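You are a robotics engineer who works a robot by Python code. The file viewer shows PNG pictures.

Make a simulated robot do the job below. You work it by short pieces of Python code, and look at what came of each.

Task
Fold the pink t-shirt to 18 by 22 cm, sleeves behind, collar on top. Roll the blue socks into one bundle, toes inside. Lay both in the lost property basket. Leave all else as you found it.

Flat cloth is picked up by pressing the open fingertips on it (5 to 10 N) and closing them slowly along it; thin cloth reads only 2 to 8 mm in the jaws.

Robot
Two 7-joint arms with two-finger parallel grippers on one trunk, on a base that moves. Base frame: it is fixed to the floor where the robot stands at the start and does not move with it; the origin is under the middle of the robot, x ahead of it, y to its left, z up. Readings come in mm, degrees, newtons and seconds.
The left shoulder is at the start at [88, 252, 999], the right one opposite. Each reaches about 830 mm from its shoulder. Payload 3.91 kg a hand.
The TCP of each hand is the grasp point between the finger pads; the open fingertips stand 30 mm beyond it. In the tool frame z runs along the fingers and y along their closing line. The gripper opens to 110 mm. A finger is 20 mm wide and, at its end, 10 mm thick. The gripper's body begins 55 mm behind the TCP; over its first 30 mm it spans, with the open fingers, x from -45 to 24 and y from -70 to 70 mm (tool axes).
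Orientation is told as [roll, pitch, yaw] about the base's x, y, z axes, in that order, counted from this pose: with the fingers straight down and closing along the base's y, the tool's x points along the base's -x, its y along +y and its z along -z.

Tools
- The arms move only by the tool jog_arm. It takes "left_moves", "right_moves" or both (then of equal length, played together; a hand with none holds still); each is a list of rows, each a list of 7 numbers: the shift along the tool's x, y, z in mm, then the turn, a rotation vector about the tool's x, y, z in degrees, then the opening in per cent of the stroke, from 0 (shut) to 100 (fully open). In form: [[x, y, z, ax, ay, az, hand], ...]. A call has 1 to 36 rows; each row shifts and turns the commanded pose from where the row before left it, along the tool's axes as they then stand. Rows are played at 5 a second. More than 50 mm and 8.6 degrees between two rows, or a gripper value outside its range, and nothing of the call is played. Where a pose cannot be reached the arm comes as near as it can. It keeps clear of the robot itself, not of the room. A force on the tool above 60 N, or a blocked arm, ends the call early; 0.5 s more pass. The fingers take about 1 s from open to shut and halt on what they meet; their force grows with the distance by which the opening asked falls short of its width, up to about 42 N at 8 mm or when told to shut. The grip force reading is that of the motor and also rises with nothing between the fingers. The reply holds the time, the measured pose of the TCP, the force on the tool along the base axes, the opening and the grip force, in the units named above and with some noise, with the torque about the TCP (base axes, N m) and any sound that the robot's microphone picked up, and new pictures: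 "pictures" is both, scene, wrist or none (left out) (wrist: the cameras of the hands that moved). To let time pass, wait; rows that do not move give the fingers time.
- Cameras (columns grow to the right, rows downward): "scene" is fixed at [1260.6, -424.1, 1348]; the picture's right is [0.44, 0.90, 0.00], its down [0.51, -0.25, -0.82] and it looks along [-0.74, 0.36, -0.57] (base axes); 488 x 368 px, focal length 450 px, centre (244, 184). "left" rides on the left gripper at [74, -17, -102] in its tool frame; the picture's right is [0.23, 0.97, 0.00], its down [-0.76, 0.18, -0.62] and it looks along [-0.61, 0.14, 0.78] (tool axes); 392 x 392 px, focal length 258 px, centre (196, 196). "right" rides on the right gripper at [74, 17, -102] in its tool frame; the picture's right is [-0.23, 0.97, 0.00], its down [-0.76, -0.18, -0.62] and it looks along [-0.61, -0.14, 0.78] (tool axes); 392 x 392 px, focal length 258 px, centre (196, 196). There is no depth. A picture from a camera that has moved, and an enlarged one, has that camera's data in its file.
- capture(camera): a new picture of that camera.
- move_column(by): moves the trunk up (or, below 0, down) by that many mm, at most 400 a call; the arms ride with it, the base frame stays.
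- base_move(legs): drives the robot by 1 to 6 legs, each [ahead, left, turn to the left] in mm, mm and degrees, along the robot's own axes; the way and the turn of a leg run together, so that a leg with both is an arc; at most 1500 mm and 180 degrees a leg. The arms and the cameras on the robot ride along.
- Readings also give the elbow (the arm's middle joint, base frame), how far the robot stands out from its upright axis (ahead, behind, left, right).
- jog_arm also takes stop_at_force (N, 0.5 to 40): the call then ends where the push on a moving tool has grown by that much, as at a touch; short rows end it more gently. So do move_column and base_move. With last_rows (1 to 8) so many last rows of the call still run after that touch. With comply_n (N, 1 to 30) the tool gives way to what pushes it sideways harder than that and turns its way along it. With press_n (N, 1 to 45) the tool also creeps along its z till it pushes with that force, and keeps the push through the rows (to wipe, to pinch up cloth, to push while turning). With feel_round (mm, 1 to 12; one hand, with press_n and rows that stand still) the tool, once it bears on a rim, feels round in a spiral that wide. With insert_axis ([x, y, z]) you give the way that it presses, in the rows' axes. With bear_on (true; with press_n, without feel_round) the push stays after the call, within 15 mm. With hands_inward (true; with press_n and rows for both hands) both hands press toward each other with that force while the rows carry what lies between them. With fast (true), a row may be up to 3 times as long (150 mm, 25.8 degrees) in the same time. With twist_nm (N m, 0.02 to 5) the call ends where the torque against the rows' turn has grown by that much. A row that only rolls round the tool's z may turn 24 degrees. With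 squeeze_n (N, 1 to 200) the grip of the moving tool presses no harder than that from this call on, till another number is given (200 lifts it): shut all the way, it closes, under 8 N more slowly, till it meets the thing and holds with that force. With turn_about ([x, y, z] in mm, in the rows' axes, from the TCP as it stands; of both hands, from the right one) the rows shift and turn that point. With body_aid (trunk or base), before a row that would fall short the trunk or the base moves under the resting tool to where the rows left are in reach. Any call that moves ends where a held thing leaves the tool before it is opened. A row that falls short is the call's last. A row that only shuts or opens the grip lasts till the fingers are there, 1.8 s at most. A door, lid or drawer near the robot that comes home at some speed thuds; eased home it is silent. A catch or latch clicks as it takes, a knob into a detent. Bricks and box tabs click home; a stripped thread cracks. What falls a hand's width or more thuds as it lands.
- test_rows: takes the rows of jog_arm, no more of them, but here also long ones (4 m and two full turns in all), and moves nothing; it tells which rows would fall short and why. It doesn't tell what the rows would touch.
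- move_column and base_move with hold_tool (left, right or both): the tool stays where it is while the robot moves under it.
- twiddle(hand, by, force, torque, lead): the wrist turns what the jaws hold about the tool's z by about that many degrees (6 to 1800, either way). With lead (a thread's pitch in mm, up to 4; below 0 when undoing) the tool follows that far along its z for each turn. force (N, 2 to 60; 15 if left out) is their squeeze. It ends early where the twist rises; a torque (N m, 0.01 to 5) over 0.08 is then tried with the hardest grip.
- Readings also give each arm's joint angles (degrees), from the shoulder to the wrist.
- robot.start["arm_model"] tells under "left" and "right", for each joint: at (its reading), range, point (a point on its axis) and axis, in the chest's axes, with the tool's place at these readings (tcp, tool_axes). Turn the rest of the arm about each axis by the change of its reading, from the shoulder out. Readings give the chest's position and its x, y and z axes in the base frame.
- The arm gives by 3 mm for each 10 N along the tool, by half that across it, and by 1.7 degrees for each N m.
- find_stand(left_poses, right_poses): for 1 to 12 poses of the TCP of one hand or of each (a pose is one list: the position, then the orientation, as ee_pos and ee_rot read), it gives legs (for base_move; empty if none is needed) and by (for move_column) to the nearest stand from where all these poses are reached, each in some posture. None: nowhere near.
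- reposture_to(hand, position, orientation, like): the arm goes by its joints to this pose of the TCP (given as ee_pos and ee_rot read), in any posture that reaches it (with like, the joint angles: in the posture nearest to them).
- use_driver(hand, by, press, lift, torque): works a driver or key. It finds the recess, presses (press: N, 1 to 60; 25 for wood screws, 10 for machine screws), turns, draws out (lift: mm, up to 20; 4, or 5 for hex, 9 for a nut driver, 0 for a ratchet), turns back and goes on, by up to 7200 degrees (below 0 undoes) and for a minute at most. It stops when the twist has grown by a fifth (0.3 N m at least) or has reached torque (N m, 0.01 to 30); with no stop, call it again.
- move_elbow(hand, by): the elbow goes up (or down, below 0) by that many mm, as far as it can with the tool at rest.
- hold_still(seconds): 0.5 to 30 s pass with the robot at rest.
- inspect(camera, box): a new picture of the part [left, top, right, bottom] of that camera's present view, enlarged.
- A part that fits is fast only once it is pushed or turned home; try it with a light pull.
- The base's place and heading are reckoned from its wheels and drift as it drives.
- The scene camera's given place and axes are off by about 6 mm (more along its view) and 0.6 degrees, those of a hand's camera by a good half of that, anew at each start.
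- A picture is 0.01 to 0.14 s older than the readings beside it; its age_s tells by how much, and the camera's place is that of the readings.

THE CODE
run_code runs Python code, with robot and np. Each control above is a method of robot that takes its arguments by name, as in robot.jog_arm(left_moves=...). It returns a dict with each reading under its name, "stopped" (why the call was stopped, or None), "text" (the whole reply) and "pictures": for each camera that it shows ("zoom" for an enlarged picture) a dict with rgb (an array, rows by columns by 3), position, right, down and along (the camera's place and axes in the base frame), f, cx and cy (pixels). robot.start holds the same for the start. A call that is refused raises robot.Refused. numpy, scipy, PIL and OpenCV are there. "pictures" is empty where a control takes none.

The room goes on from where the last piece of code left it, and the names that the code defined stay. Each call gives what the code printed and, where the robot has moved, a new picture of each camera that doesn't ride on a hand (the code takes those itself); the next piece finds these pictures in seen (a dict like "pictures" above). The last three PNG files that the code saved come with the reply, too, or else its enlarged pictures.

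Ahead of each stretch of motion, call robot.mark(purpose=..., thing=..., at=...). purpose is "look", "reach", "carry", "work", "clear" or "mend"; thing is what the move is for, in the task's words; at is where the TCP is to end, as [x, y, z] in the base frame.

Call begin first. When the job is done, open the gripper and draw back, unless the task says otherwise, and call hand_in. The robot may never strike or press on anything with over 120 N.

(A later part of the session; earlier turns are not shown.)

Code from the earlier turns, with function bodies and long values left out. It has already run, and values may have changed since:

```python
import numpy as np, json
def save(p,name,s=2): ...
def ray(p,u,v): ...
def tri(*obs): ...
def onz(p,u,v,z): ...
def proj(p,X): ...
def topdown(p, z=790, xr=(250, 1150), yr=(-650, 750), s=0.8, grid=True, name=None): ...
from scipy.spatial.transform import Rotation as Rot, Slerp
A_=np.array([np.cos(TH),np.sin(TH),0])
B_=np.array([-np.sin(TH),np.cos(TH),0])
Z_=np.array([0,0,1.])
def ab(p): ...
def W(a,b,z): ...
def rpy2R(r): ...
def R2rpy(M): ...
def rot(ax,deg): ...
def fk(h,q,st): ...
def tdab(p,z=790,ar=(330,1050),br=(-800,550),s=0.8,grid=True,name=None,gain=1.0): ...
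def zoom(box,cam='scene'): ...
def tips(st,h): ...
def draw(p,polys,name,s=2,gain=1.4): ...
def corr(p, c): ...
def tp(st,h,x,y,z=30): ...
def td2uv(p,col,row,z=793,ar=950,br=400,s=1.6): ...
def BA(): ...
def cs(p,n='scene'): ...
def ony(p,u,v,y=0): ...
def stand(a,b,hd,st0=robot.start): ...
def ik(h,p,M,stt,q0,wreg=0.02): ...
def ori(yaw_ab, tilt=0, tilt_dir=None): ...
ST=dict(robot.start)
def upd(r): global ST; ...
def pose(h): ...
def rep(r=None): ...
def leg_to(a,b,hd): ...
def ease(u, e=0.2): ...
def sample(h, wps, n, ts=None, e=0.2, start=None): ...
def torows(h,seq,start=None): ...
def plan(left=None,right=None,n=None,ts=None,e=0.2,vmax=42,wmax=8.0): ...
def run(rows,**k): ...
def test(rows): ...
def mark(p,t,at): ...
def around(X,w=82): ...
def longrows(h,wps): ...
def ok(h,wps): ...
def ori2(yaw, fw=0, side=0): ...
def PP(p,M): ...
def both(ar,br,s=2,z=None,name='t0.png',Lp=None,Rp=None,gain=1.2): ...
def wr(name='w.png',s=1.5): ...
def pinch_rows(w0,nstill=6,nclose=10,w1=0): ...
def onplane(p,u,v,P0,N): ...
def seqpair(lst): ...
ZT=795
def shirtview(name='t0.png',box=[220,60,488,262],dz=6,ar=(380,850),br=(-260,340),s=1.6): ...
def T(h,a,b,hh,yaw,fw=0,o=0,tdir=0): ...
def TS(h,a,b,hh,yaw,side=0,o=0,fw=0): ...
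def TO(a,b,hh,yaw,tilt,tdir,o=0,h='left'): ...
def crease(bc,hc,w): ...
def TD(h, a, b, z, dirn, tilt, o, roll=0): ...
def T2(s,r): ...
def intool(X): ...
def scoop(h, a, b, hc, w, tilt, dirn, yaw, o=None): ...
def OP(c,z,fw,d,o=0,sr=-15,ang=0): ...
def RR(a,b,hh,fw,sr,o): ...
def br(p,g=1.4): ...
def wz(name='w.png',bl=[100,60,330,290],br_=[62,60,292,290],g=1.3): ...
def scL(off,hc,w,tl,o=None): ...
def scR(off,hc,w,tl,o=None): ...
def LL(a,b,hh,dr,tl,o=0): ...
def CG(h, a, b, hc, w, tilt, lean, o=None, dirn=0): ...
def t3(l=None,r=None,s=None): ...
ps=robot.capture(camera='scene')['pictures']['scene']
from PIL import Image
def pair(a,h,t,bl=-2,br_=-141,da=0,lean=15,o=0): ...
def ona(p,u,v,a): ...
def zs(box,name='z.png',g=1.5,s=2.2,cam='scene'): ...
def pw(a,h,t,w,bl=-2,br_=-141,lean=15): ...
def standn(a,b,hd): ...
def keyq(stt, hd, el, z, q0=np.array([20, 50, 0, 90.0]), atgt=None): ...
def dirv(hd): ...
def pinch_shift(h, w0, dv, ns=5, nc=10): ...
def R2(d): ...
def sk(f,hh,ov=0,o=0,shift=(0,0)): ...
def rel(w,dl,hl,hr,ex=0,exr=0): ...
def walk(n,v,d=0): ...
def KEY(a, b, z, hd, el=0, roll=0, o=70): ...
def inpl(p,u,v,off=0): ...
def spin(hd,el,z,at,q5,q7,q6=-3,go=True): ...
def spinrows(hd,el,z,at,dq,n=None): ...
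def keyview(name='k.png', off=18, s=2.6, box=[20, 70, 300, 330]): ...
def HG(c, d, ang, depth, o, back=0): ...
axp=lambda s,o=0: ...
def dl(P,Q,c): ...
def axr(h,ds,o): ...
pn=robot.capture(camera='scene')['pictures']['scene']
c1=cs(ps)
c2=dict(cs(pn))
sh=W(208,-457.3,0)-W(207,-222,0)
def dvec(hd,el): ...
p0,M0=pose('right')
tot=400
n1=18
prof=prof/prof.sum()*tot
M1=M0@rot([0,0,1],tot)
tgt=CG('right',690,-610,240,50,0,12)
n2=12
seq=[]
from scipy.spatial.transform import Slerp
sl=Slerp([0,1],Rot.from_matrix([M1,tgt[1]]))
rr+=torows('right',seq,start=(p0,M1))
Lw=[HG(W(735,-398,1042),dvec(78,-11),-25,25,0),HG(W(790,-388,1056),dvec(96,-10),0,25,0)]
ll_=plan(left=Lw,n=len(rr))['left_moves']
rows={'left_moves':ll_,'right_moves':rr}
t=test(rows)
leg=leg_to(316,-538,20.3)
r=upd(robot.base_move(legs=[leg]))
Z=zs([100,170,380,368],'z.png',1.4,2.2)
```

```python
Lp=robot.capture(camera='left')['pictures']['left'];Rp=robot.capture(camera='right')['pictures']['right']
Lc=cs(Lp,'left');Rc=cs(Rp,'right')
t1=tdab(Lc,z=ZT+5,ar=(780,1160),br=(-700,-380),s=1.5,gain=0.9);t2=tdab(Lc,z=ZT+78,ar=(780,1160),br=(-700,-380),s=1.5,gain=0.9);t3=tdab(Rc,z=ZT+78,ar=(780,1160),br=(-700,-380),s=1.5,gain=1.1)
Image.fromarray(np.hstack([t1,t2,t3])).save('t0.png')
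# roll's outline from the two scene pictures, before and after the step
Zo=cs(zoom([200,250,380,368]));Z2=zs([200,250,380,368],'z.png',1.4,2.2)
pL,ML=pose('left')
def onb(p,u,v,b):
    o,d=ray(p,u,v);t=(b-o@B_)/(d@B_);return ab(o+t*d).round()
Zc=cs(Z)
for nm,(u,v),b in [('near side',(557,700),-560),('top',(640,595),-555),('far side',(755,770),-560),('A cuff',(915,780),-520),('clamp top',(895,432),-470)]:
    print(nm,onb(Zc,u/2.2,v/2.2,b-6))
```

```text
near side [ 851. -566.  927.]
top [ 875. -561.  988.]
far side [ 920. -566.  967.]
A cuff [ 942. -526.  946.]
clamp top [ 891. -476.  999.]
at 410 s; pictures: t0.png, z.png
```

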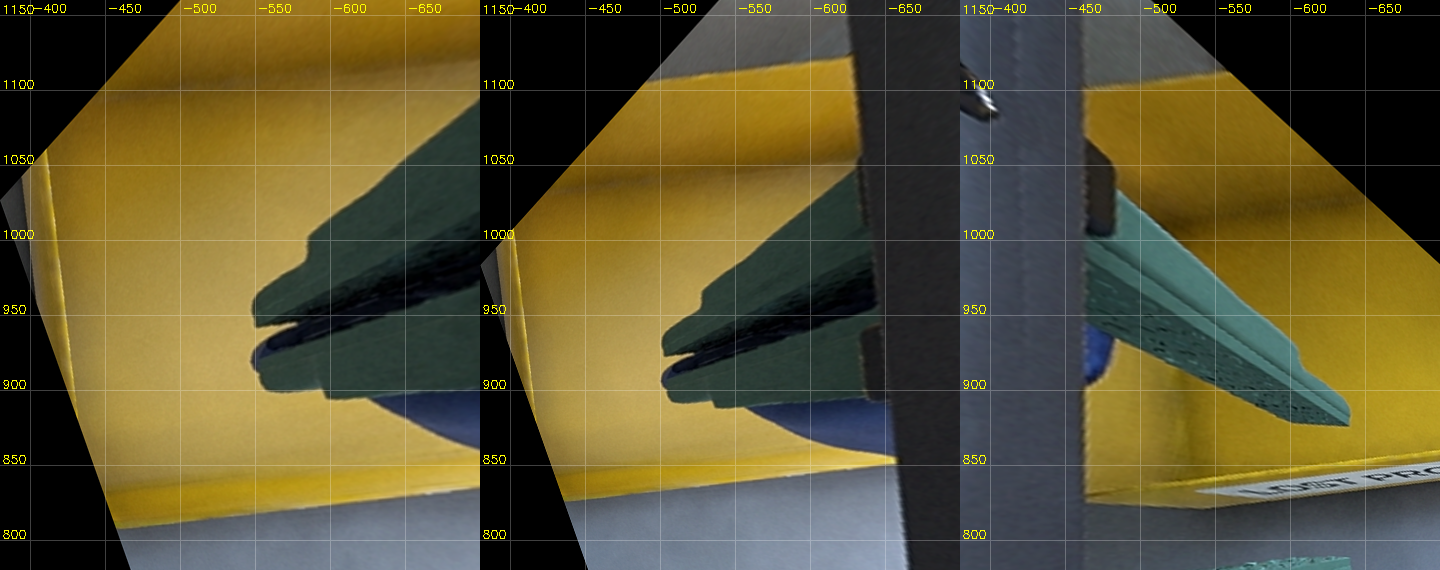

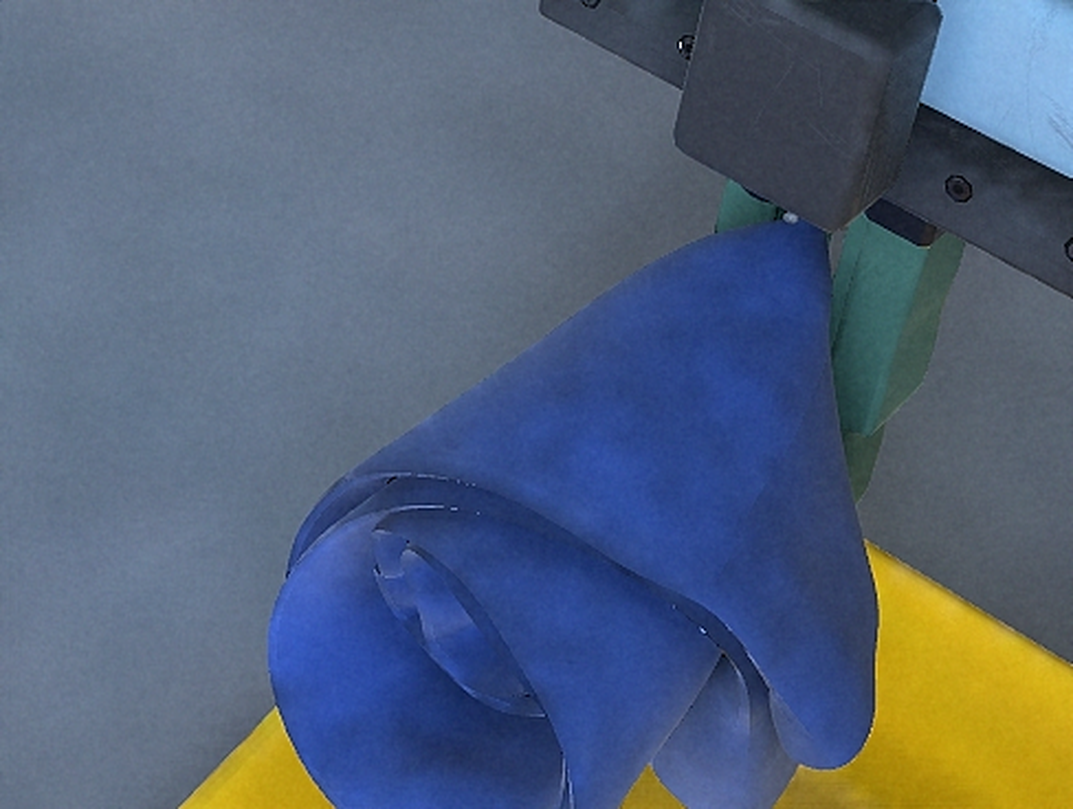

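```python
def LT(a,b,zt,ang,el=-10,o=0,hd=96):
    w=HG(W(a,b,zt),dvec(hd,el),ang,0,o);return w   # fingertips at (a,b,zt)
L=[LT(906,-462,905,2),LT(908,-457,850,5),LT(918,-455,830,8,-9),LT(938,-453,816,11,-8)]
rows=plan(left=L,n=12)
t=test(rows)
if 'every row' in t['text']:
    mark('carry','blue socks',L[-1][0])
    r=run(rows)
    wr();Z=zs([200,250,380,368],'z.png',1.4,2.2)
```

```text
every row is in reach
left ab [ 943.  -448.8  844.9] rpy [-10.7  -7.9 -83.9] w 7.8 gf 35.6 F [-0.4 -0.3 -0.2] elb [ 699. -283. 1031.] q [103.   2. -65.  40.  74. -96. -52.]
right ab [ 822.8 -695.2  981.4] rpy [  0.2 -12.2  90.3] w 50.3 gf 0.1 F [ 0.4 -0.   0.1] elb [ 642. -977. 1228.] q [ 148.   42. -119.  105.  -64.   67.  146.]
base [ 315. -535.] 20.0 t 412.6 chest [ 366. -534. 1119.]
at 415 s; pictures: scene, w.png, z.png
```

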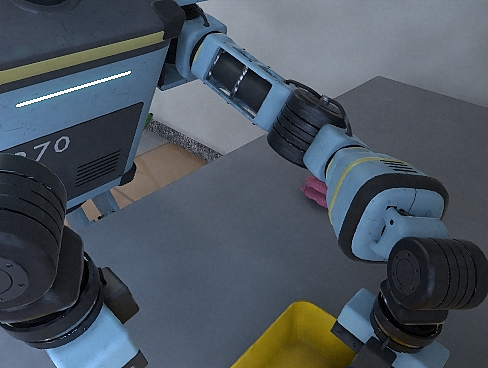

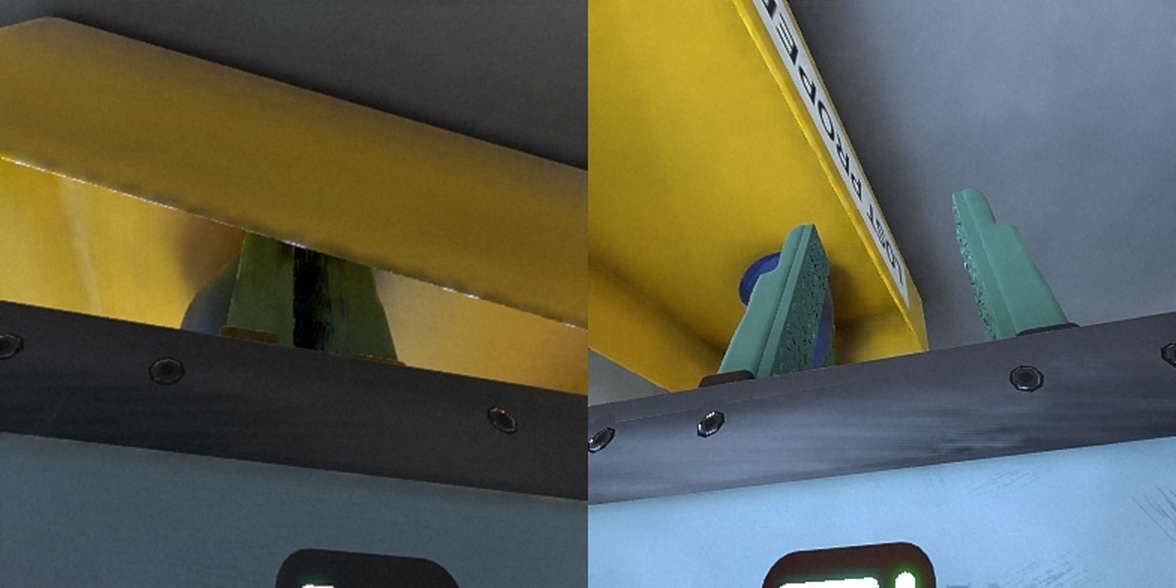

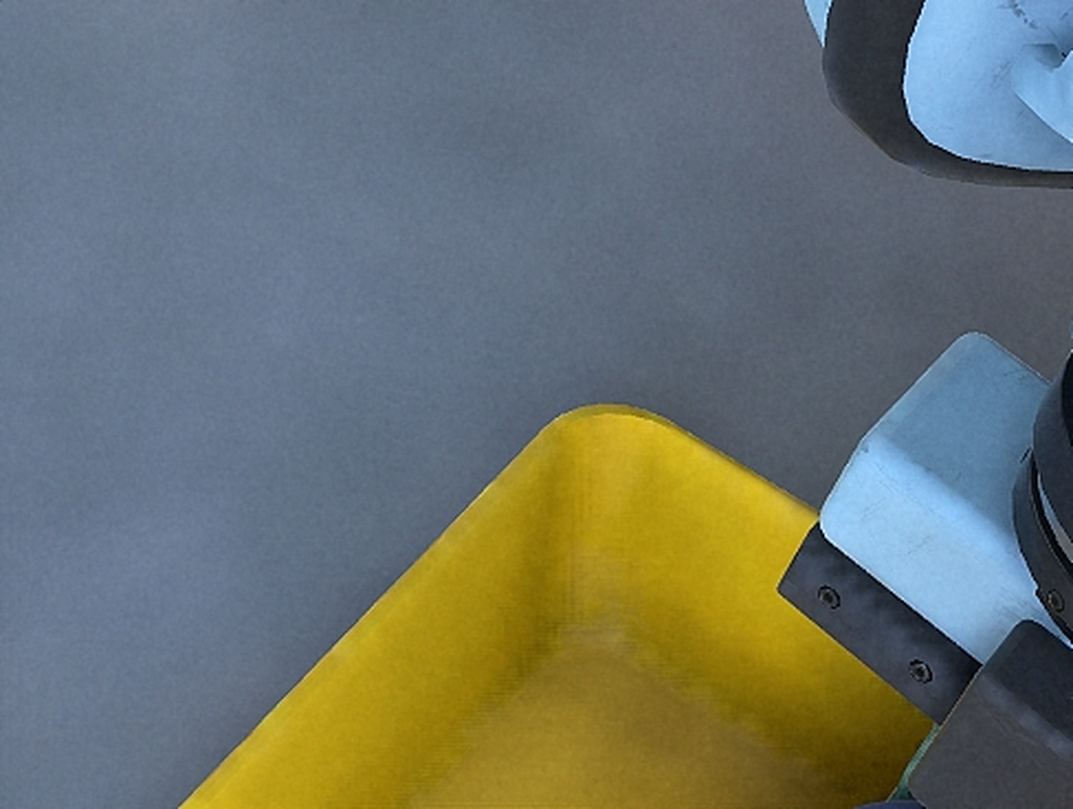

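```python
L=[LT(938,-453,816,11,-8,14),LT(938,-453,817,10,-8,24),LT(938,-453,818,9,-8,36),LT(938,-452,819,8,-8,50),LT(938,-450,820,7,-8,64),LT(938,-448,822,6,-8,76),LT(938,-446,828,5,-8,84),
   LT(938,-445,842,4,-8,88),LT(938,-443,864,3,-7,88),LT(937,-440,892,2,-6,88),LT(935,-438,920,0,-4,88),LT(932,-437,940,0,-2,88),LT(930,-437,948,0,0,88)]
rows={'left_moves':torows('left',L)}
t=test(rows)
if 'every row' in t['text']:
    mark('clear','blue socks',L[-1][0])
    r=run(rows)
    wr();Lz=zs([100,60,310,270],'l.png',1.5,2.4,'left')
    Lp=robot.capture(camera='left')['pictures']['left'];tdab(cs(Lp,'left'),z=ZT+25,ar=(800,1080),br=(-660,-380),s=2.6,gain=1.1,name='t0.png')
```

```text
every row is in reach
left ab [ 930.9 -436.2  978.9] rpy [  0.    0.  -84.3] w 87.6 gf 0.0 F [-0.3 -0.2 -0.1] elb [ 705. -242. 1091.] q [ 114.    9.  -68.   61.   75. -106.  -38.]
right ab [ 822.8 -695.   981.7] rpy [  0.2 -12.2  90.3] w 50.3 gf 0.1 F [ 0.4 -0.1  0. ] elb [ 642. -977. 1228.] q [ 148.   42. -119.  105.  -64.   66.  146.]
base [ 315. -535.] 20.0 t 422.6 chest [ 366. -534. 1120.]
at 423 s; pictures: scene, w.png, l.png, t0.png
```

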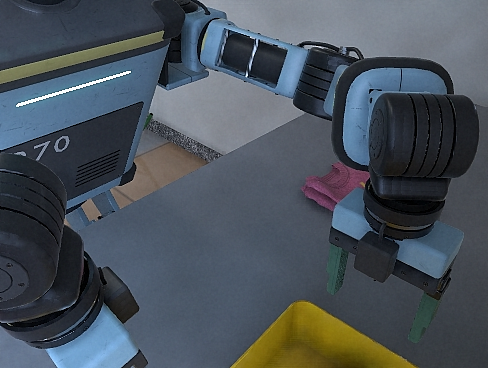

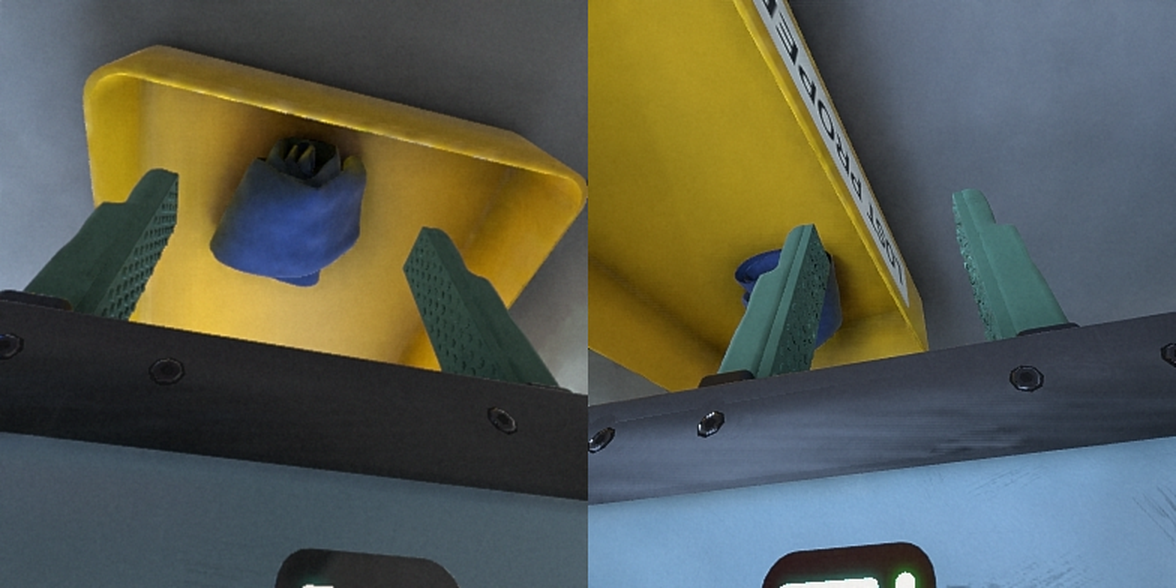

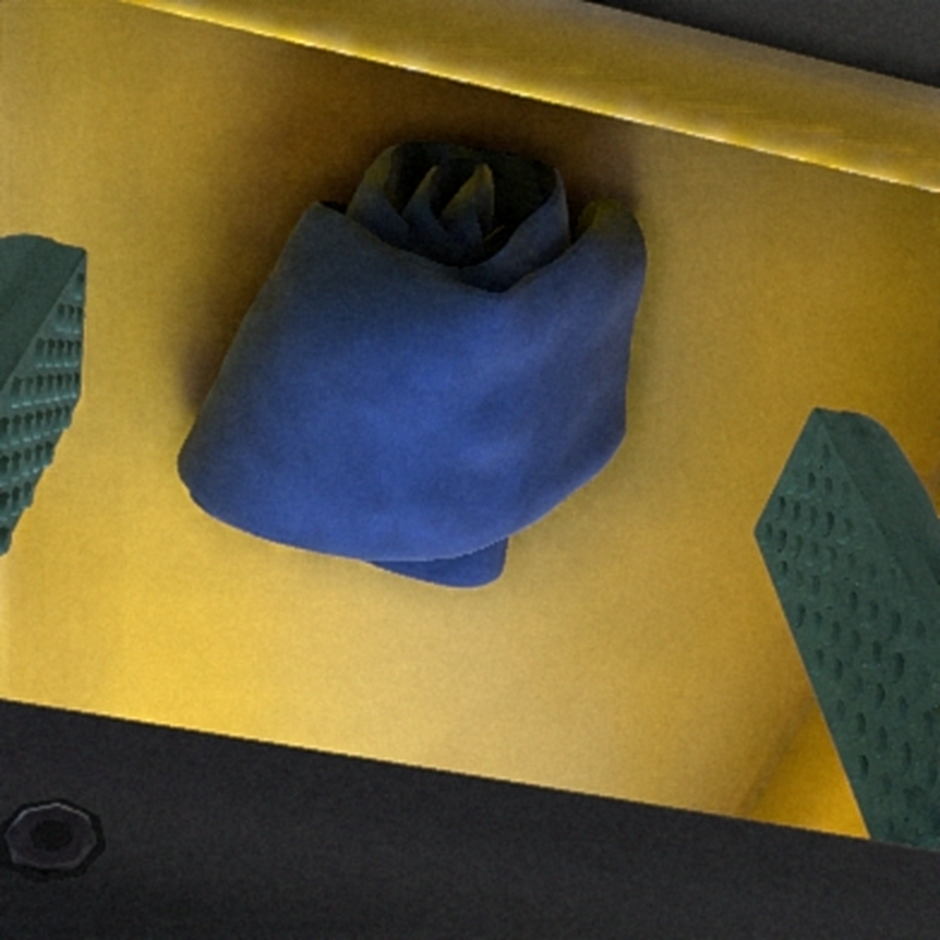

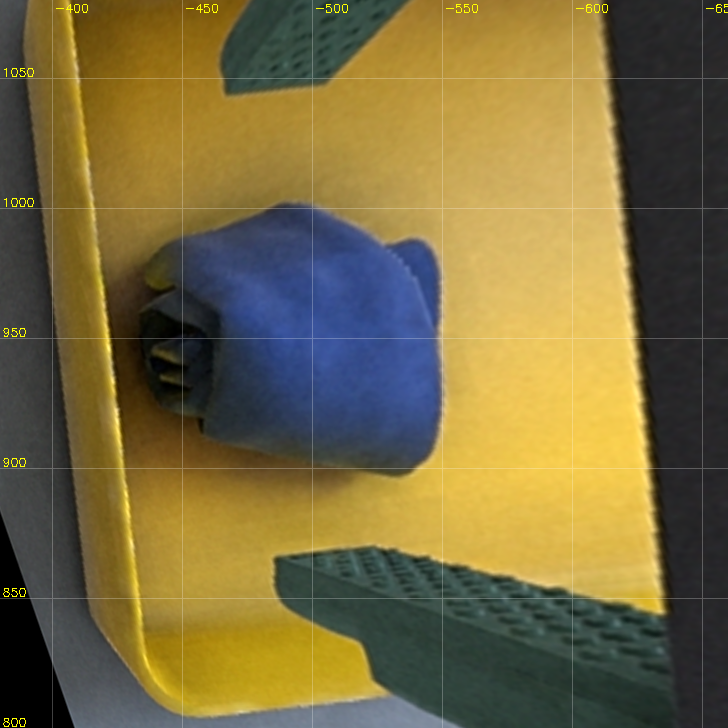

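```python
def CF(h,a,b,hc,w,tilt,lean,o=None,dirn=0):
    # far finger's inner corner at (a,b,hc); fingers tilted toward the robot by tilt
    sg=1 if h=='left' else -1
    M=ori(dirn-90*sg,-tilt,dirn)@rot([0,1,0],-lean)
    d=rot([0,0,1],dirn)@A_;up=-d*np.cos(np.radians(tilt))+Z_*np.sin(np.radians(tilt))
    z0=800 if h=='left' else 797
    return (W(a,b,z0+hc)+up*w/2-30*M[:,2],M,w if o is None else o)
Sp=standn(308,-70,19);Sq=standn(328,-630,22)
for h,bb,b2 in(('left',-3,-621),('right',-140,-759)):
    for q in ([np.array(ST[h+'_joint angles'])]+([np.array([105,15,-90,70,85,-80,-30.])] if h=='right' else [])):
        print(h)
        for nm,S_,w in [('pre',Sp,CF(h,835,bb,45,60,30,15)),('g25',Sp,CF(h,808,bb,8,8,25,15)),('g32',Sp,CF(h,808,bb,8,8,32,15)),('g40',Sp,CF(h,808,bb,8,8,40,15)),('g32 l25',Sp,CF(h,808,bb,8,8,32,25)),('up',Sp,CF(h,740,bb,130,8,15,15)),('hang',Sp,CF(h,700,bb,300,8,0,15)),
                     ('over',Sq,CF(h,884,b2,300,8,0,15,dirn=6)),('touch',Sq,CF(h,884,b2,205,8,5,15,dirn=6)),('mid',Sq,CF(h,1015,b2,112,8,-5,15,dirn=6)),('end10',Sq,CF(h,1076,b2,18,8,-10,15,dirn=6)),('end18',Sq,CF(h,1076,b2,18,8,-18,15,dirn=6)),('end25',Sq,CF(h,1076,b2,18,8,-25,15,dirn=6))]:
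            q,e,er,pts=ik(h,w[0],w[1],S_,q);print('  ',nm,q.round(),round(e,1),round(er,1),ab(pts[3]).round())
```

```text
left
   pre [  96.   14.  -61.   68.   94. -109.  -33.] 0.0 0.0 [678. 246. 997.]
   g25 [  92.   17.  -63.   73.   89. -103.  -35.] 0.0 0.0 [665. 259. 973.]
   g32 [  93.   13.  -63.   64.   92. -107.  -37.] 0.0 0.0 [671. 239. 976.]
   g40 [  94.    9.  -63.   52.   95. -112.  -41.] 0.0 0.0 [677. 213. 982.]
   g32 l25 [  88.   17.  -58.   68.   95. -102.  -37.] 0.0 0.0 [656. 264. 957.]
   up [  96.   24.  -56.  104.   93. -107.  -12.] 0.0 0.0 [ 664.  301. 1002.]
   hang [ 117.   22.  -48.  113.  105. -113.    4.] 0.0 0.0 [ 686.  292. 1117.]
   over [ 125.    4.  -60.   66.   90. -107.  -23.] 0.0 0.0 [ 707. -355. 1160.]
   touch [ 115.    6.  -63.   70.   88. -102.  -24.] 0.0 0.0 [ 710. -343. 1102.]
   mid [116. -11. -70.  23.  80. -83. -56.] 0.0 0.0 [ 704. -444. 1105.]
   end10 [109. -16. -72.  11.  76. -63. -65.] 24.8 5.9 [ 694. -470. 1065.]
   end18 [108. -17. -73.  11.  74. -59. -65.] 10.6 2.4 [ 692. -475. 1062.]
   end25 [107. -13. -77.  21.  69. -56. -58.] 0.0 0.0 [ 697. -452. 1049.]
right
   pre [ 125.   20. -113.   72.  -45.   81.  136.] 0.0 0.0 [ 705. -404. 1132.]
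   g25 [ 122.   21. -116.   77.  -50.   72.  137.] 0.0 0.0 [ 704. -411. 1115.]
   g32 [ 119.   19. -114.   68.  -46.   79.  133.] 0.0 0.0 [ 708. -394. 1100.]
   g40 [ 116.   14. -113.   58.  -41.   89.  130.] 0.0 0.0 [ 711. -371. 1080.]
   g32 l25 [ 117.   25. -111.   72.  -43.   74.  132.] 0.0 0.0 [ 698. -428. 1087.]
   up [ 139.   33. -111.  107.  -56.   67.  157.] 0.0 0.0 [ 667. -471. 1202.]
   hang [ 160.   37. -101.  116.  -51.   75.  167.] 0.0 0.0 [ 604. -491. 1294.]
   over [ 151.   36. -104.   84.  -55.   87.  135.] 0.0 0.0 [  673. -1033.  1255.]
   touch [ 143.   37. -108.   87.  -57.   81.  135.] 0.0 0.0 [  690. -1036.  1215.]
   mid [ 129.   25. -109.   59.  -63.   71.  116.] 0.0 0.0 [ 733. -971. 1155.]
   end10 [ 115.   12. -107.   29.  -62.   65.   98.] 0.0 0.0 [ 747. -896. 1080.]
   end18 [ 118.   21. -110.   49.  -69.   52.  108.] 0.0 0.0 [ 742. -948. 1094.]
   end25 [ 120.   26. -113.   60.  -76.   42.  116.] 0.0 0.0 [ 735. -973. 1102.]
right
   pre [106.  22. -80.  72. 110. -97. -33.] 0.0 0.0 [ 696. -414. 1042.]
   g25 [102.  24. -82.  77. 103. -90. -34.] 0.0 0.0 [ 687. -425. 1021.]
   g32 [101.  21. -81.  68. 108. -95. -37.] 0.0 0.0 [ 692. -406. 1017.]
   g40 [ 101.   16.  -81.   58.  112. -102.  -40.] 0.0 0.0 [ 696. -380. 1013.]
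   g32 l25 [ 97.  26. -77.  72. 110. -89. -38.] 0.0 0.0 [ 678. -434. 1002.]
   up [110.  34. -75. 107. 104. -91. -13.] 0.0 0.0 [ 676. -476. 1072.]
   hang [130.  33. -65. 116. 113. -98.   1.] 0.0 0.0 [ 672. -475. 1177.]
   over [ 128.   35.  -68.   84.  105. -106.  -36.] 0.0 0.0 [  710. -1025.  1165.]
   touch [ 119.   37.  -71.   87.  103. -100.  -38.] 0.0 0.0 [  710. -1034.  1118.]
   mid [114.  26. -77.  59.  91. -85. -60.] 0.0 0.0 [ 734. -974. 1089.]
   end10 [108.  13. -78.  29.  89. -73. -80.] 0.0 0.0 [ 744. -897. 1054.]
   end18 [106.  22. -78.  49.  84. -64. -70.] 0.0 0.0 [ 734. -952. 1041.]
   end25 [104.  27. -79.  60.  78. -57. -64.] 0.0 0.0 [ 724. -981. 1033.]
at 423 s; pictures: none, as the robot has not moved
```

```python
mark('reach','pink t-shirt',CF('left',808,-3,8,60,36,15)[0])
leg=leg_to(306,-70,19);print(leg)
r=upd(robot.base_move(legs=[leg]));rep(r);print(ST['stands out'])
wr()
both((540,920),((-260,120),(-260,120)),s=1.9,z=ZT+12)
```

```text
[2.74058733444629, 464.7323433667826, -1.0]
left ab [914.9  19.1 978.5] rpy [ -0.1   0.  -84.7] w 87.6 gf 0.0 F [-0.4  0.1 -0.2] elb [ 690.  216. 1091.] q [ 114.    9.  -67.   61.   74. -106.  -38.]
right ab [ 804.5 -238.9  981.1] rpy [  0.2 -12.2  89.8] w 50.3 gf 0.1 F [ 0.5 -0.5 -0.2] elb [ 621. -520. 1228.] q [ 148.   42. -119.  105.  -64.   66.  146.]
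base [302. -74.] 19.7 t 427.1 chest [ 350.  -74. 1120.]
[680.0, 300.0, 360.0, 530.0]
at 427 s; pictures: scene, w.png, t0.png
```

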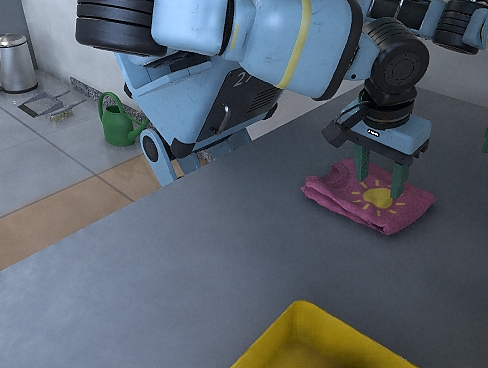

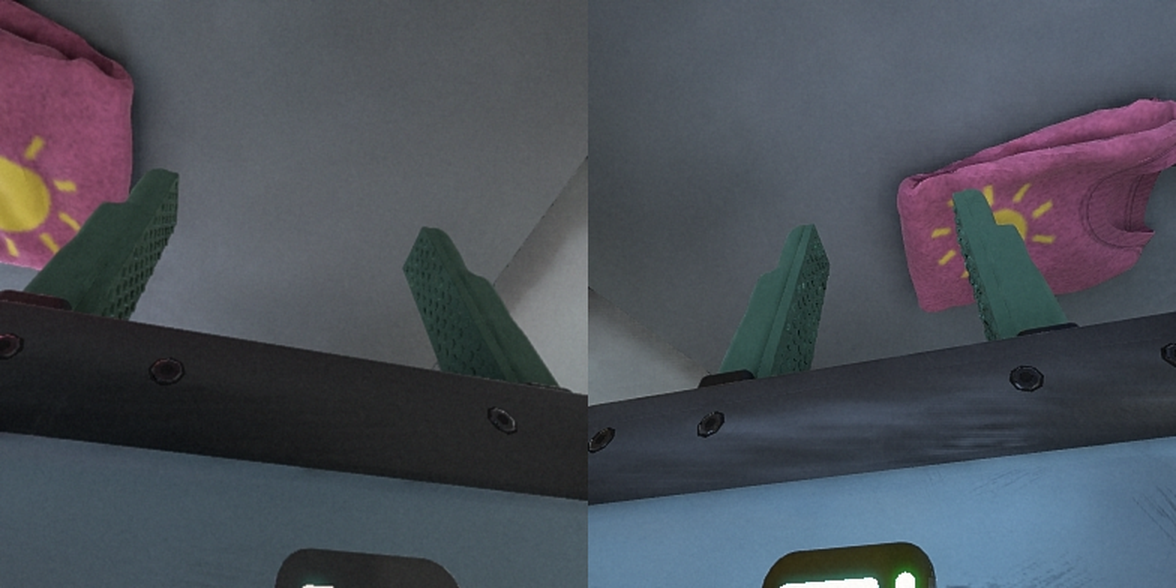

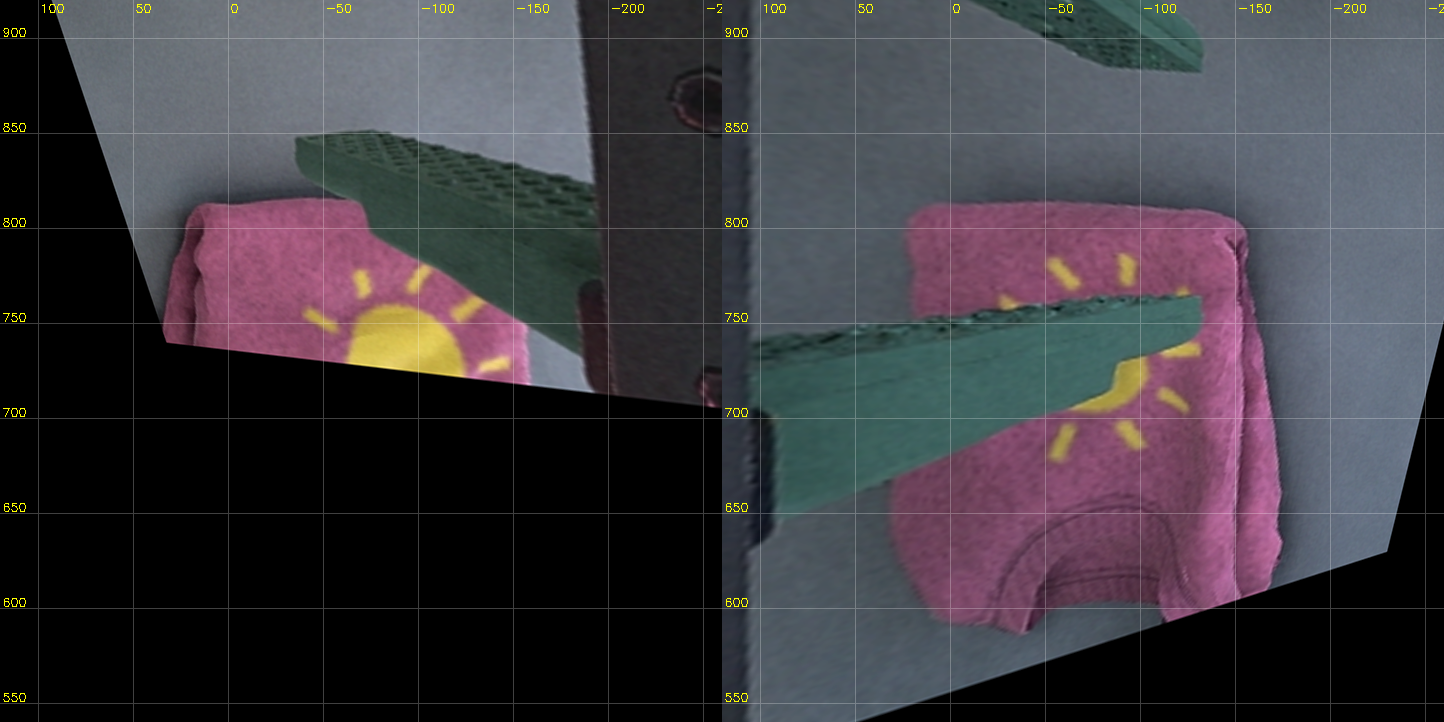

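```python
L=[CF('left',880,10,110,72,18,8),CF('left',840,-2,42,60,34,15)]
R=[CF('right',850,-185,110,56,18,14),CF('right',838,-138,42,60,34,15)]
rows=plan(left=L,right=R,n=9)
t=test(rows)
if 'every row' in t['text']:
    r=run(rows);wr()
    both((540,880),((-230,110),(-230,110)),s=2.1,z=ZT+8)
```

```text
every row is in reach
left ab [831.1   5.6 882.5] rpy [-35.1 -12.4 -81.3] w 60.7 gf 0.0 F [ 0.3 -0.1 -0.1] elb [ 679.  229. 1031.] q [ 104.   12.  -73.   56.  105. -106.  -40.]
right ab [ 829.9 -145.1  879.7] rpy [ 34.9 -12.4  81.6] w 59.3 gf 0.2 F [ 0.8 -0.4 -0.5] elb [ 704. -382. 1123.] q [ 123.   16. -114.   63.  -41.   86.  133.]
base [302. -74.] 19.7 t 429.3 chest [ 350.  -74. 1120.]
at 429 s; pictures: scene, w.png, t0.png
```

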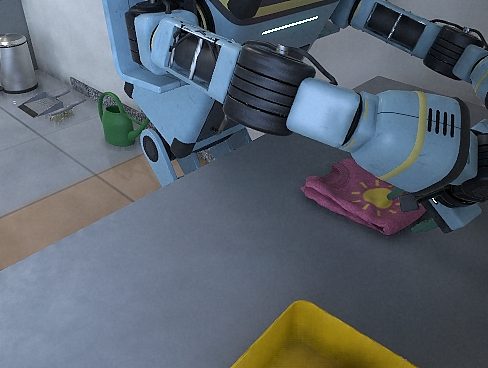

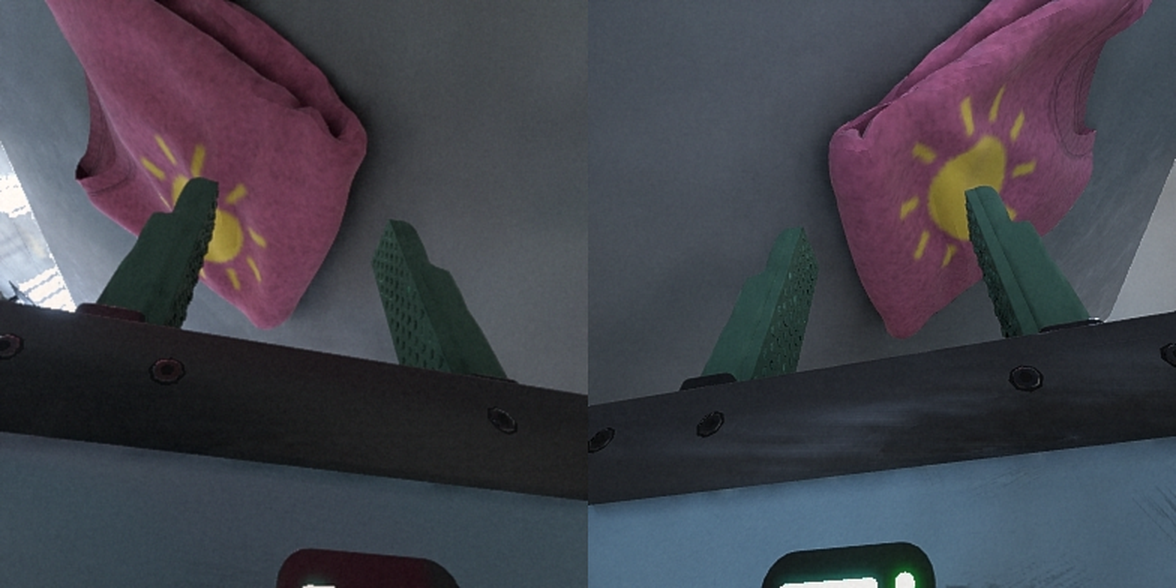

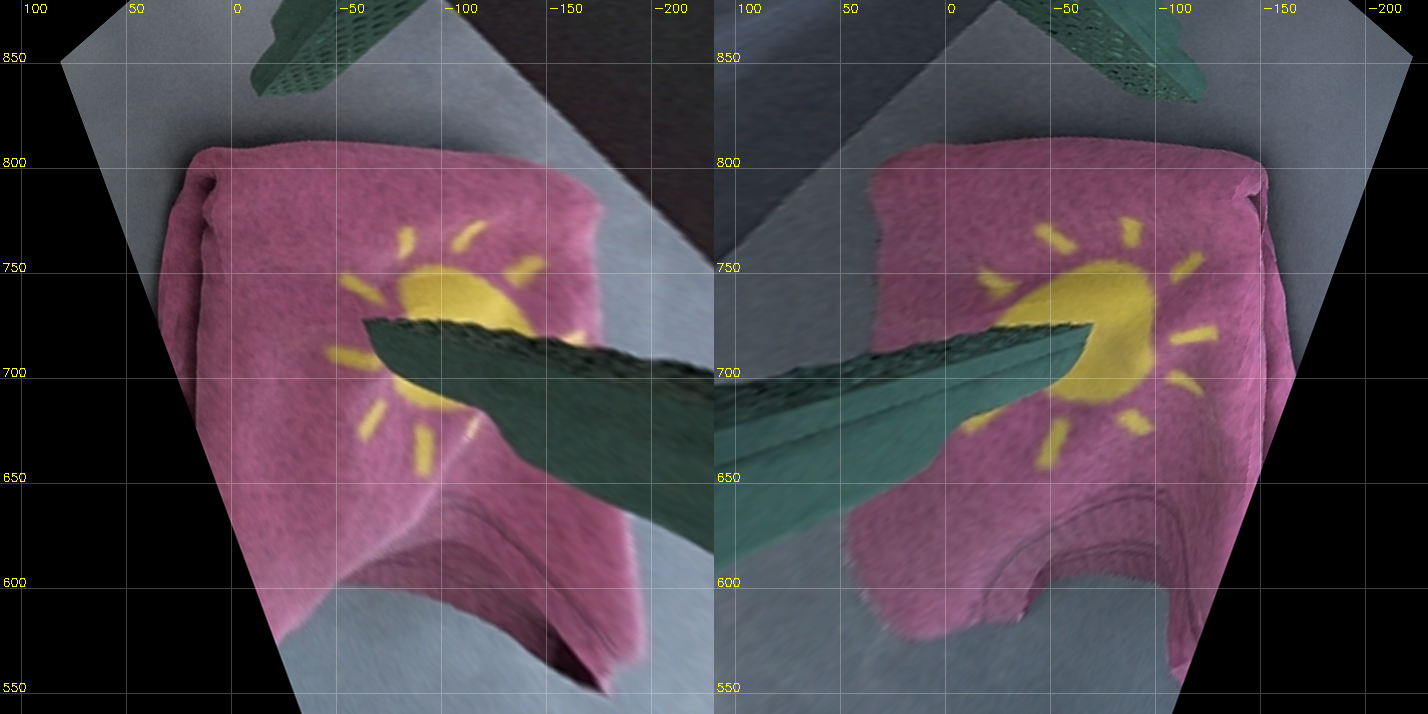

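```python
TL=39
gl=(805,-3);gr=(802,-135)
L=[CF('left',824,-3,10,58,TL,15),CF('left',*gl,8,58,TL,15)]
R=[CF('right',821,-135,10,58,TL,15),CF('right',*gr,8,58,TL,15)]
rows=plan(left=L,right=R,n=6)
ws=[52,45,38,31,24,18,12,6,2]
Ls=[CF('left',gl[0]-min(3,i+1),gl[1],8.5,w,TL,15) for i,w in enumerate(ws)]+[CF('left',gl[0]-3,gl[1],8.5,7,TL,15,o=0)]*2
Rs=[CF('right',gr[0]-min(3,i+1),gr[1],8.5,w,TL,15) for i,w in enumerate(ws)]+[CF('right',gr[0]-3,gr[1],8.5,7,TL,15,o=0)]*2
t=test({'left_moves':rows['left_moves']+torows('left',Ls,L[-1]),'right_moves':rows['right_moves']+torows('right',Rs,R[-1])})
if 'every row' in t['text']:
    mark('reach','pink t-shirt',Ls[-1][0])
    r=run(rows);wz()
```

```text
every row is in reach
left ab [800.7   5.6 849.4] rpy [-39.6 -11.6 -80.8] w 57.6 gf 0.0 F [-0.1  0.1 -0.4] elb [ 670.  242. 1008.] q [ 100.   14.  -75.   61.  107. -105.  -37.]
right ab [ 797.4 -142.9  845.7] rpy [ 40.  -11.8  80.5] w 59.3 gf 0.0 F [ 0.1 -0.4 -0.2] elb [ 703. -389. 1101.] q [ 120.   18. -115.   67.  -40.   84.  134.]
base [302. -74.] 19.7 t 430.8 chest [ 350.  -74. 1120.]
at 431 s; pictures: scene, w.png
```

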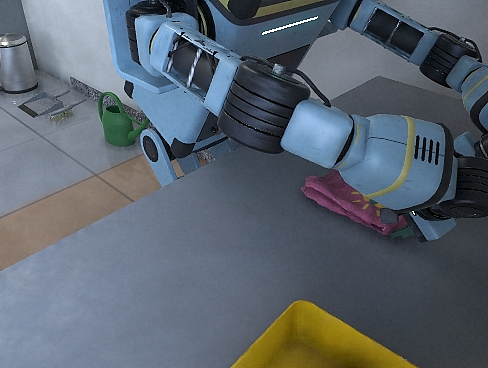

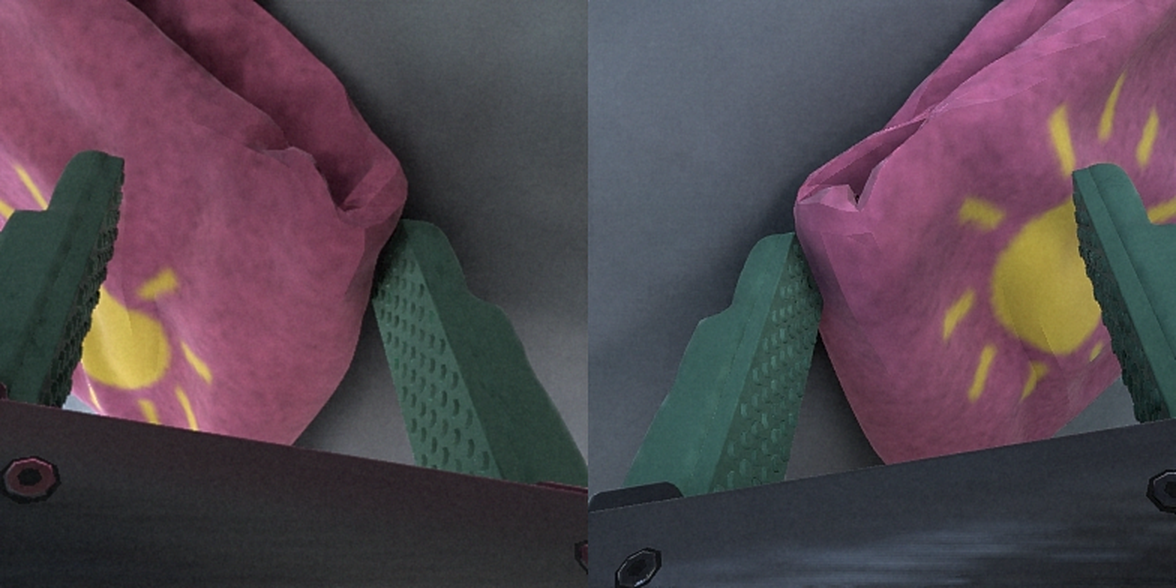

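```python
tl=[38,37,36,35,34,34,34,34,34];cr=[1,2,3,4,5,6,6,6,6]
Ls=[CF('left',gl[0]-c,gl[1],7,w,t_,15) for w,t_,c in zip(ws,tl,cr)]+[CF('left',gl[0]-6,gl[1],7.5,7,34,15,o=0)]*2
Rs=[CF('right',gr[0]-c,gr[1],7,w,t_,15) for w,t_,c in zip(ws,tl,cr)]+[CF('right',gr[0]-6,gr[1],7.5,7,34,15,o=0)]*2
r=run({'left_moves':torows('left',Ls),'right_moves':torows('right',Rs)});wz()
```

```text
left ab [813.2   4.5 833.7] rpy [-35.3 -12.7 -81.3] w 7.5 gf 12.6 F [-0.4 -0.6  2.9] elb [ 670.  240. 1004.] q [  99.   14.  -75.   60.  103. -102.  -40.]
right ab [ 809.5 -143.2  831. ] rpy [ 35.1 -12.2  81.2] w 7.8 gf 9.2 F [0.1 0.1 1. ] elb [ 704. -387. 1099.] q [ 119.   17. -116.   67.  -43.   80.  133.]
base [302. -74.] 19.7 t 433.2 chest [ 349.  -74. 1120.]
at 435 s; pictures: scene, w.png
```

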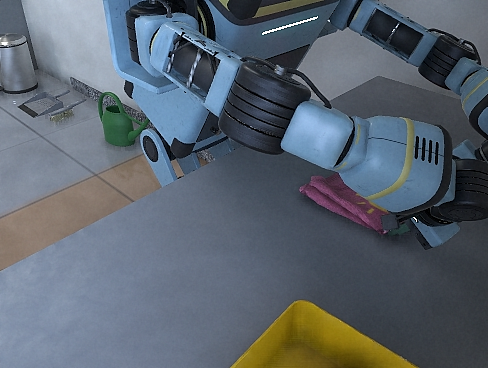

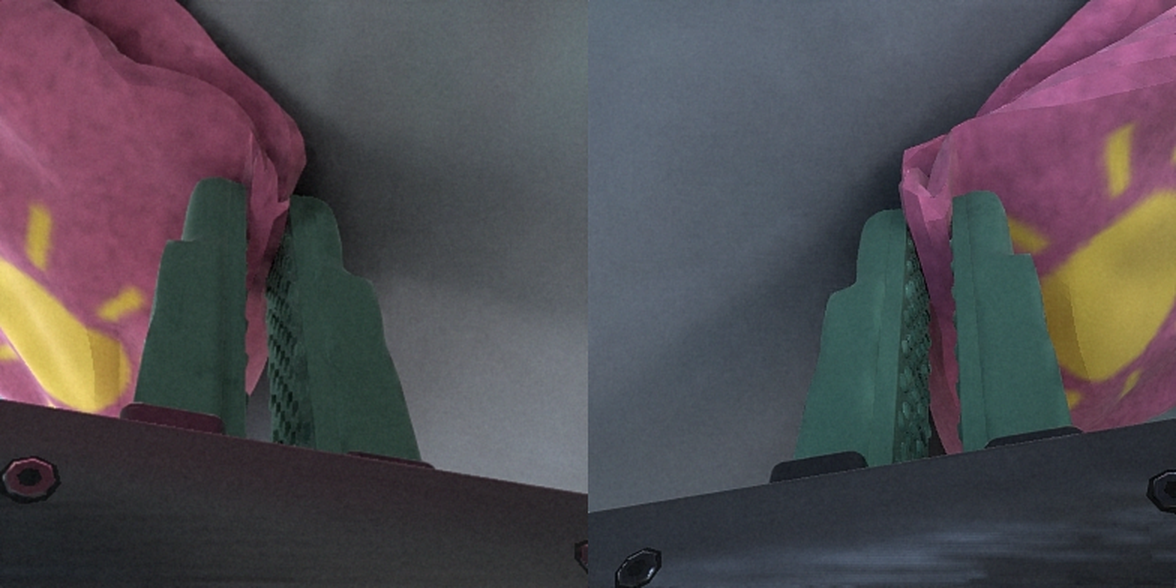

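```python
def pf(a,h,t,bc=-69,half=67.5,dirn=0,w=7.5,o=0,lean=15,sk_=0):
    e=dirv(90+dirn)
    return (CF('left',a+e[0]*half+sk_,bc+e[1]*half,h,w,t,lean,o=o,dirn=dirn),CF('right',a-e[0]*half-sk_,bc-e[1]*half,h,w,t,lean,o=o,dirn=dirn))
P=[pf(795,50,29,half=66.5,sk_=1.5),pf(790,140,16,half=67,sk_=1),pf(797,240,5,dirn=1),pf(815,310,0,dirn=3)]
rows=plan(left=[p[0] for p in P],right=[p[1] for p in P],n=15)
t=test(rows)
if 'every row' in t['text']:
    mark('carry','pink t-shirt',W(1066,-612,845))
    r=run(rows);wr();Z=zs([300,60,488,260],'z.png',1.4,2.2)
```

```text
every row is in reach
left ab [ 806.     3.9 1138.6] rpy [  0.1 -14.5 -87. ] w 7.0 gf 10.6 F [ 0.  -0.6 -0.5] elb [ 667.  289. 1180.] q [ 129.   22.  -67.   86.  104. -103.  -19.]
right ab [ 813.5 -144.3 1135.9] rpy [ -0.3 -14.8  93. ] w 7.1 gf 7.0 F [ 0.5  0.4 -0.3] elb [ 633. -440. 1292.] q [ 156.   26. -108.   88.  -49.   80.  145.]
base [302. -74.] 19.7 t 440.8 chest [ 349.  -74. 1123.]
at 442 s; pictures: scene, w.png, z.png
```

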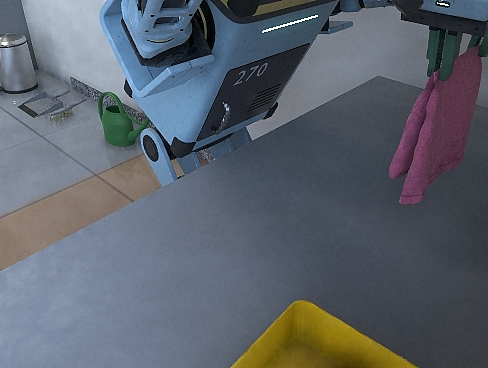

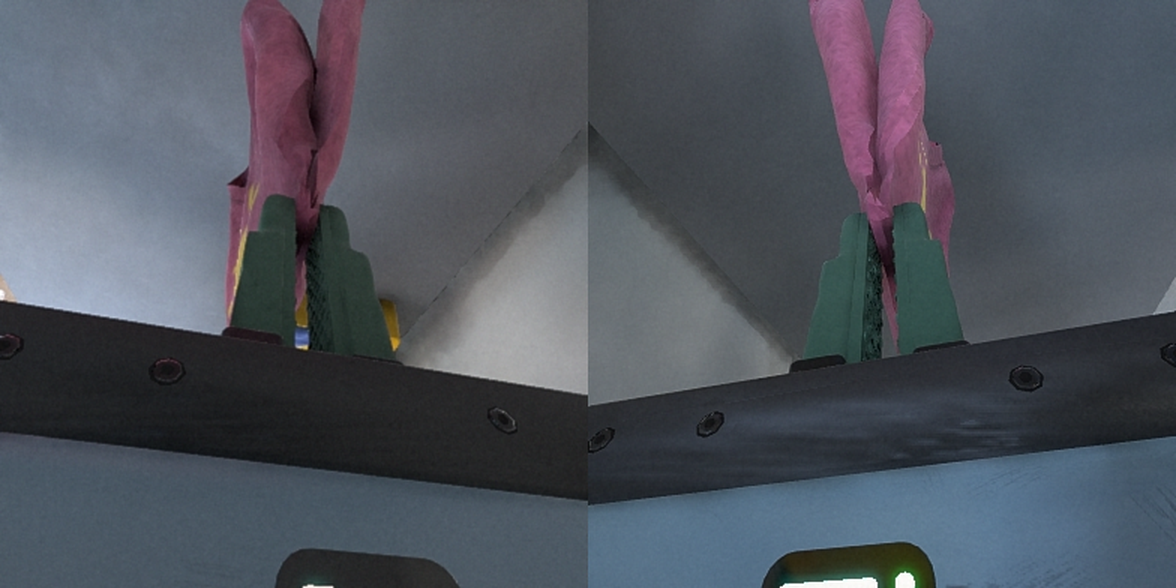

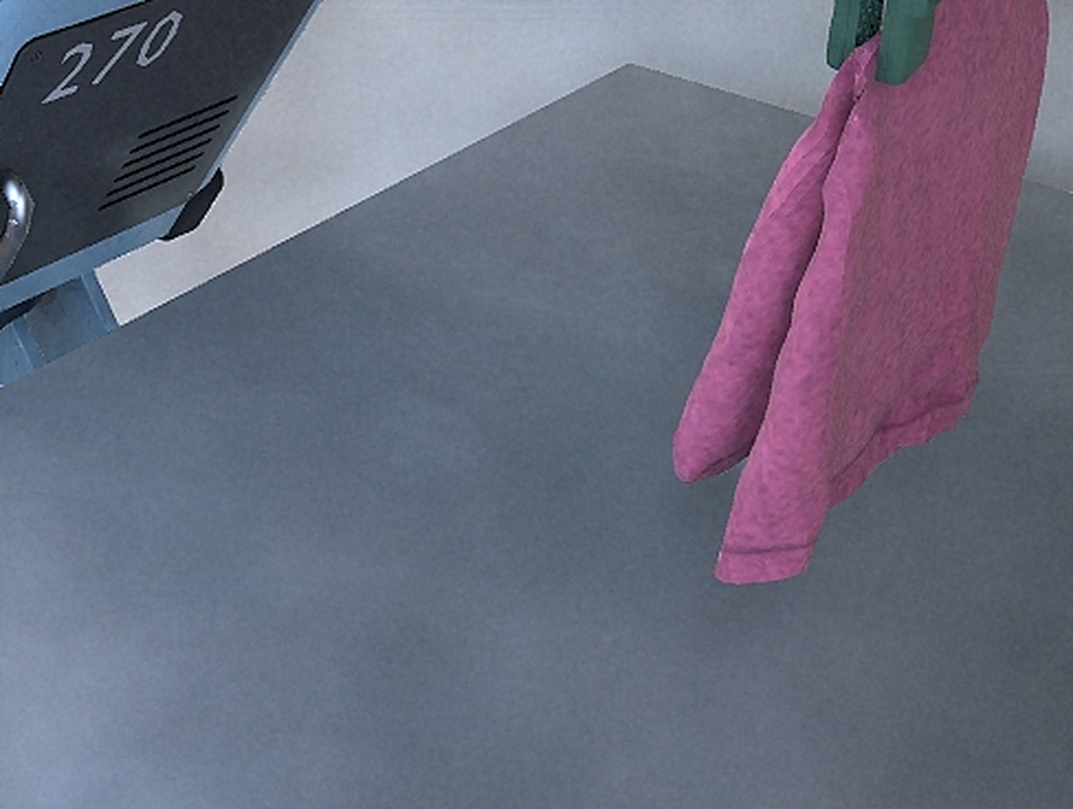

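```python
Zc=cs(Z);Rp=cs(robot.capture(camera='right')['pictures']['right'],'right');Lp=cs(robot.capture(camera='left')['pictures']['left'],'left')
for nm,(u,v) in [('hemR near',(718,580)),('hemR far',(805,572)),('collarR',(690,482)),('tipR',(895,82))]:
    print(nm,[onb(Zc,u/2.2,v/2.2,b) for b in (-145,-160,-175)])
print('hemL',[onb(Zc,975/2.2,395/2.2,b) for b in (0,15,30)])
X,e=tri((Zc,690/2.2,482/2.2),(Rp,(912-588)/1.5,3/1.5));print(ab(X).round(),e)
Z2=zs([370,0,488,220],'z.png',1.4,2.4)
```

```text
hemR near [array([ 809., -145.,  873.]), array([ 815., -160.,  884.]), array([ 821., -175.,  895.])]
hemR far [array([ 844., -145.,  896.]), array([ 849., -160.,  907.]), array([ 854., -175.,  917.])]
collarR [array([ 786., -145.,  913.]), array([ 793., -160.,  923.]), array([ 799., -175.,  933.])]
tipR [array([ 825., -145., 1103.]), array([ 831., -160., 1109.]), array([ 836., -175., 1114.])]
hemL [array([843.,   0., 922.]), array([839.,  15., 915.]), array([835.,  30., 907.])]
[ 785. -148.  914.] [2.1, 2.1]
at 442 s; pictures: z.png
```

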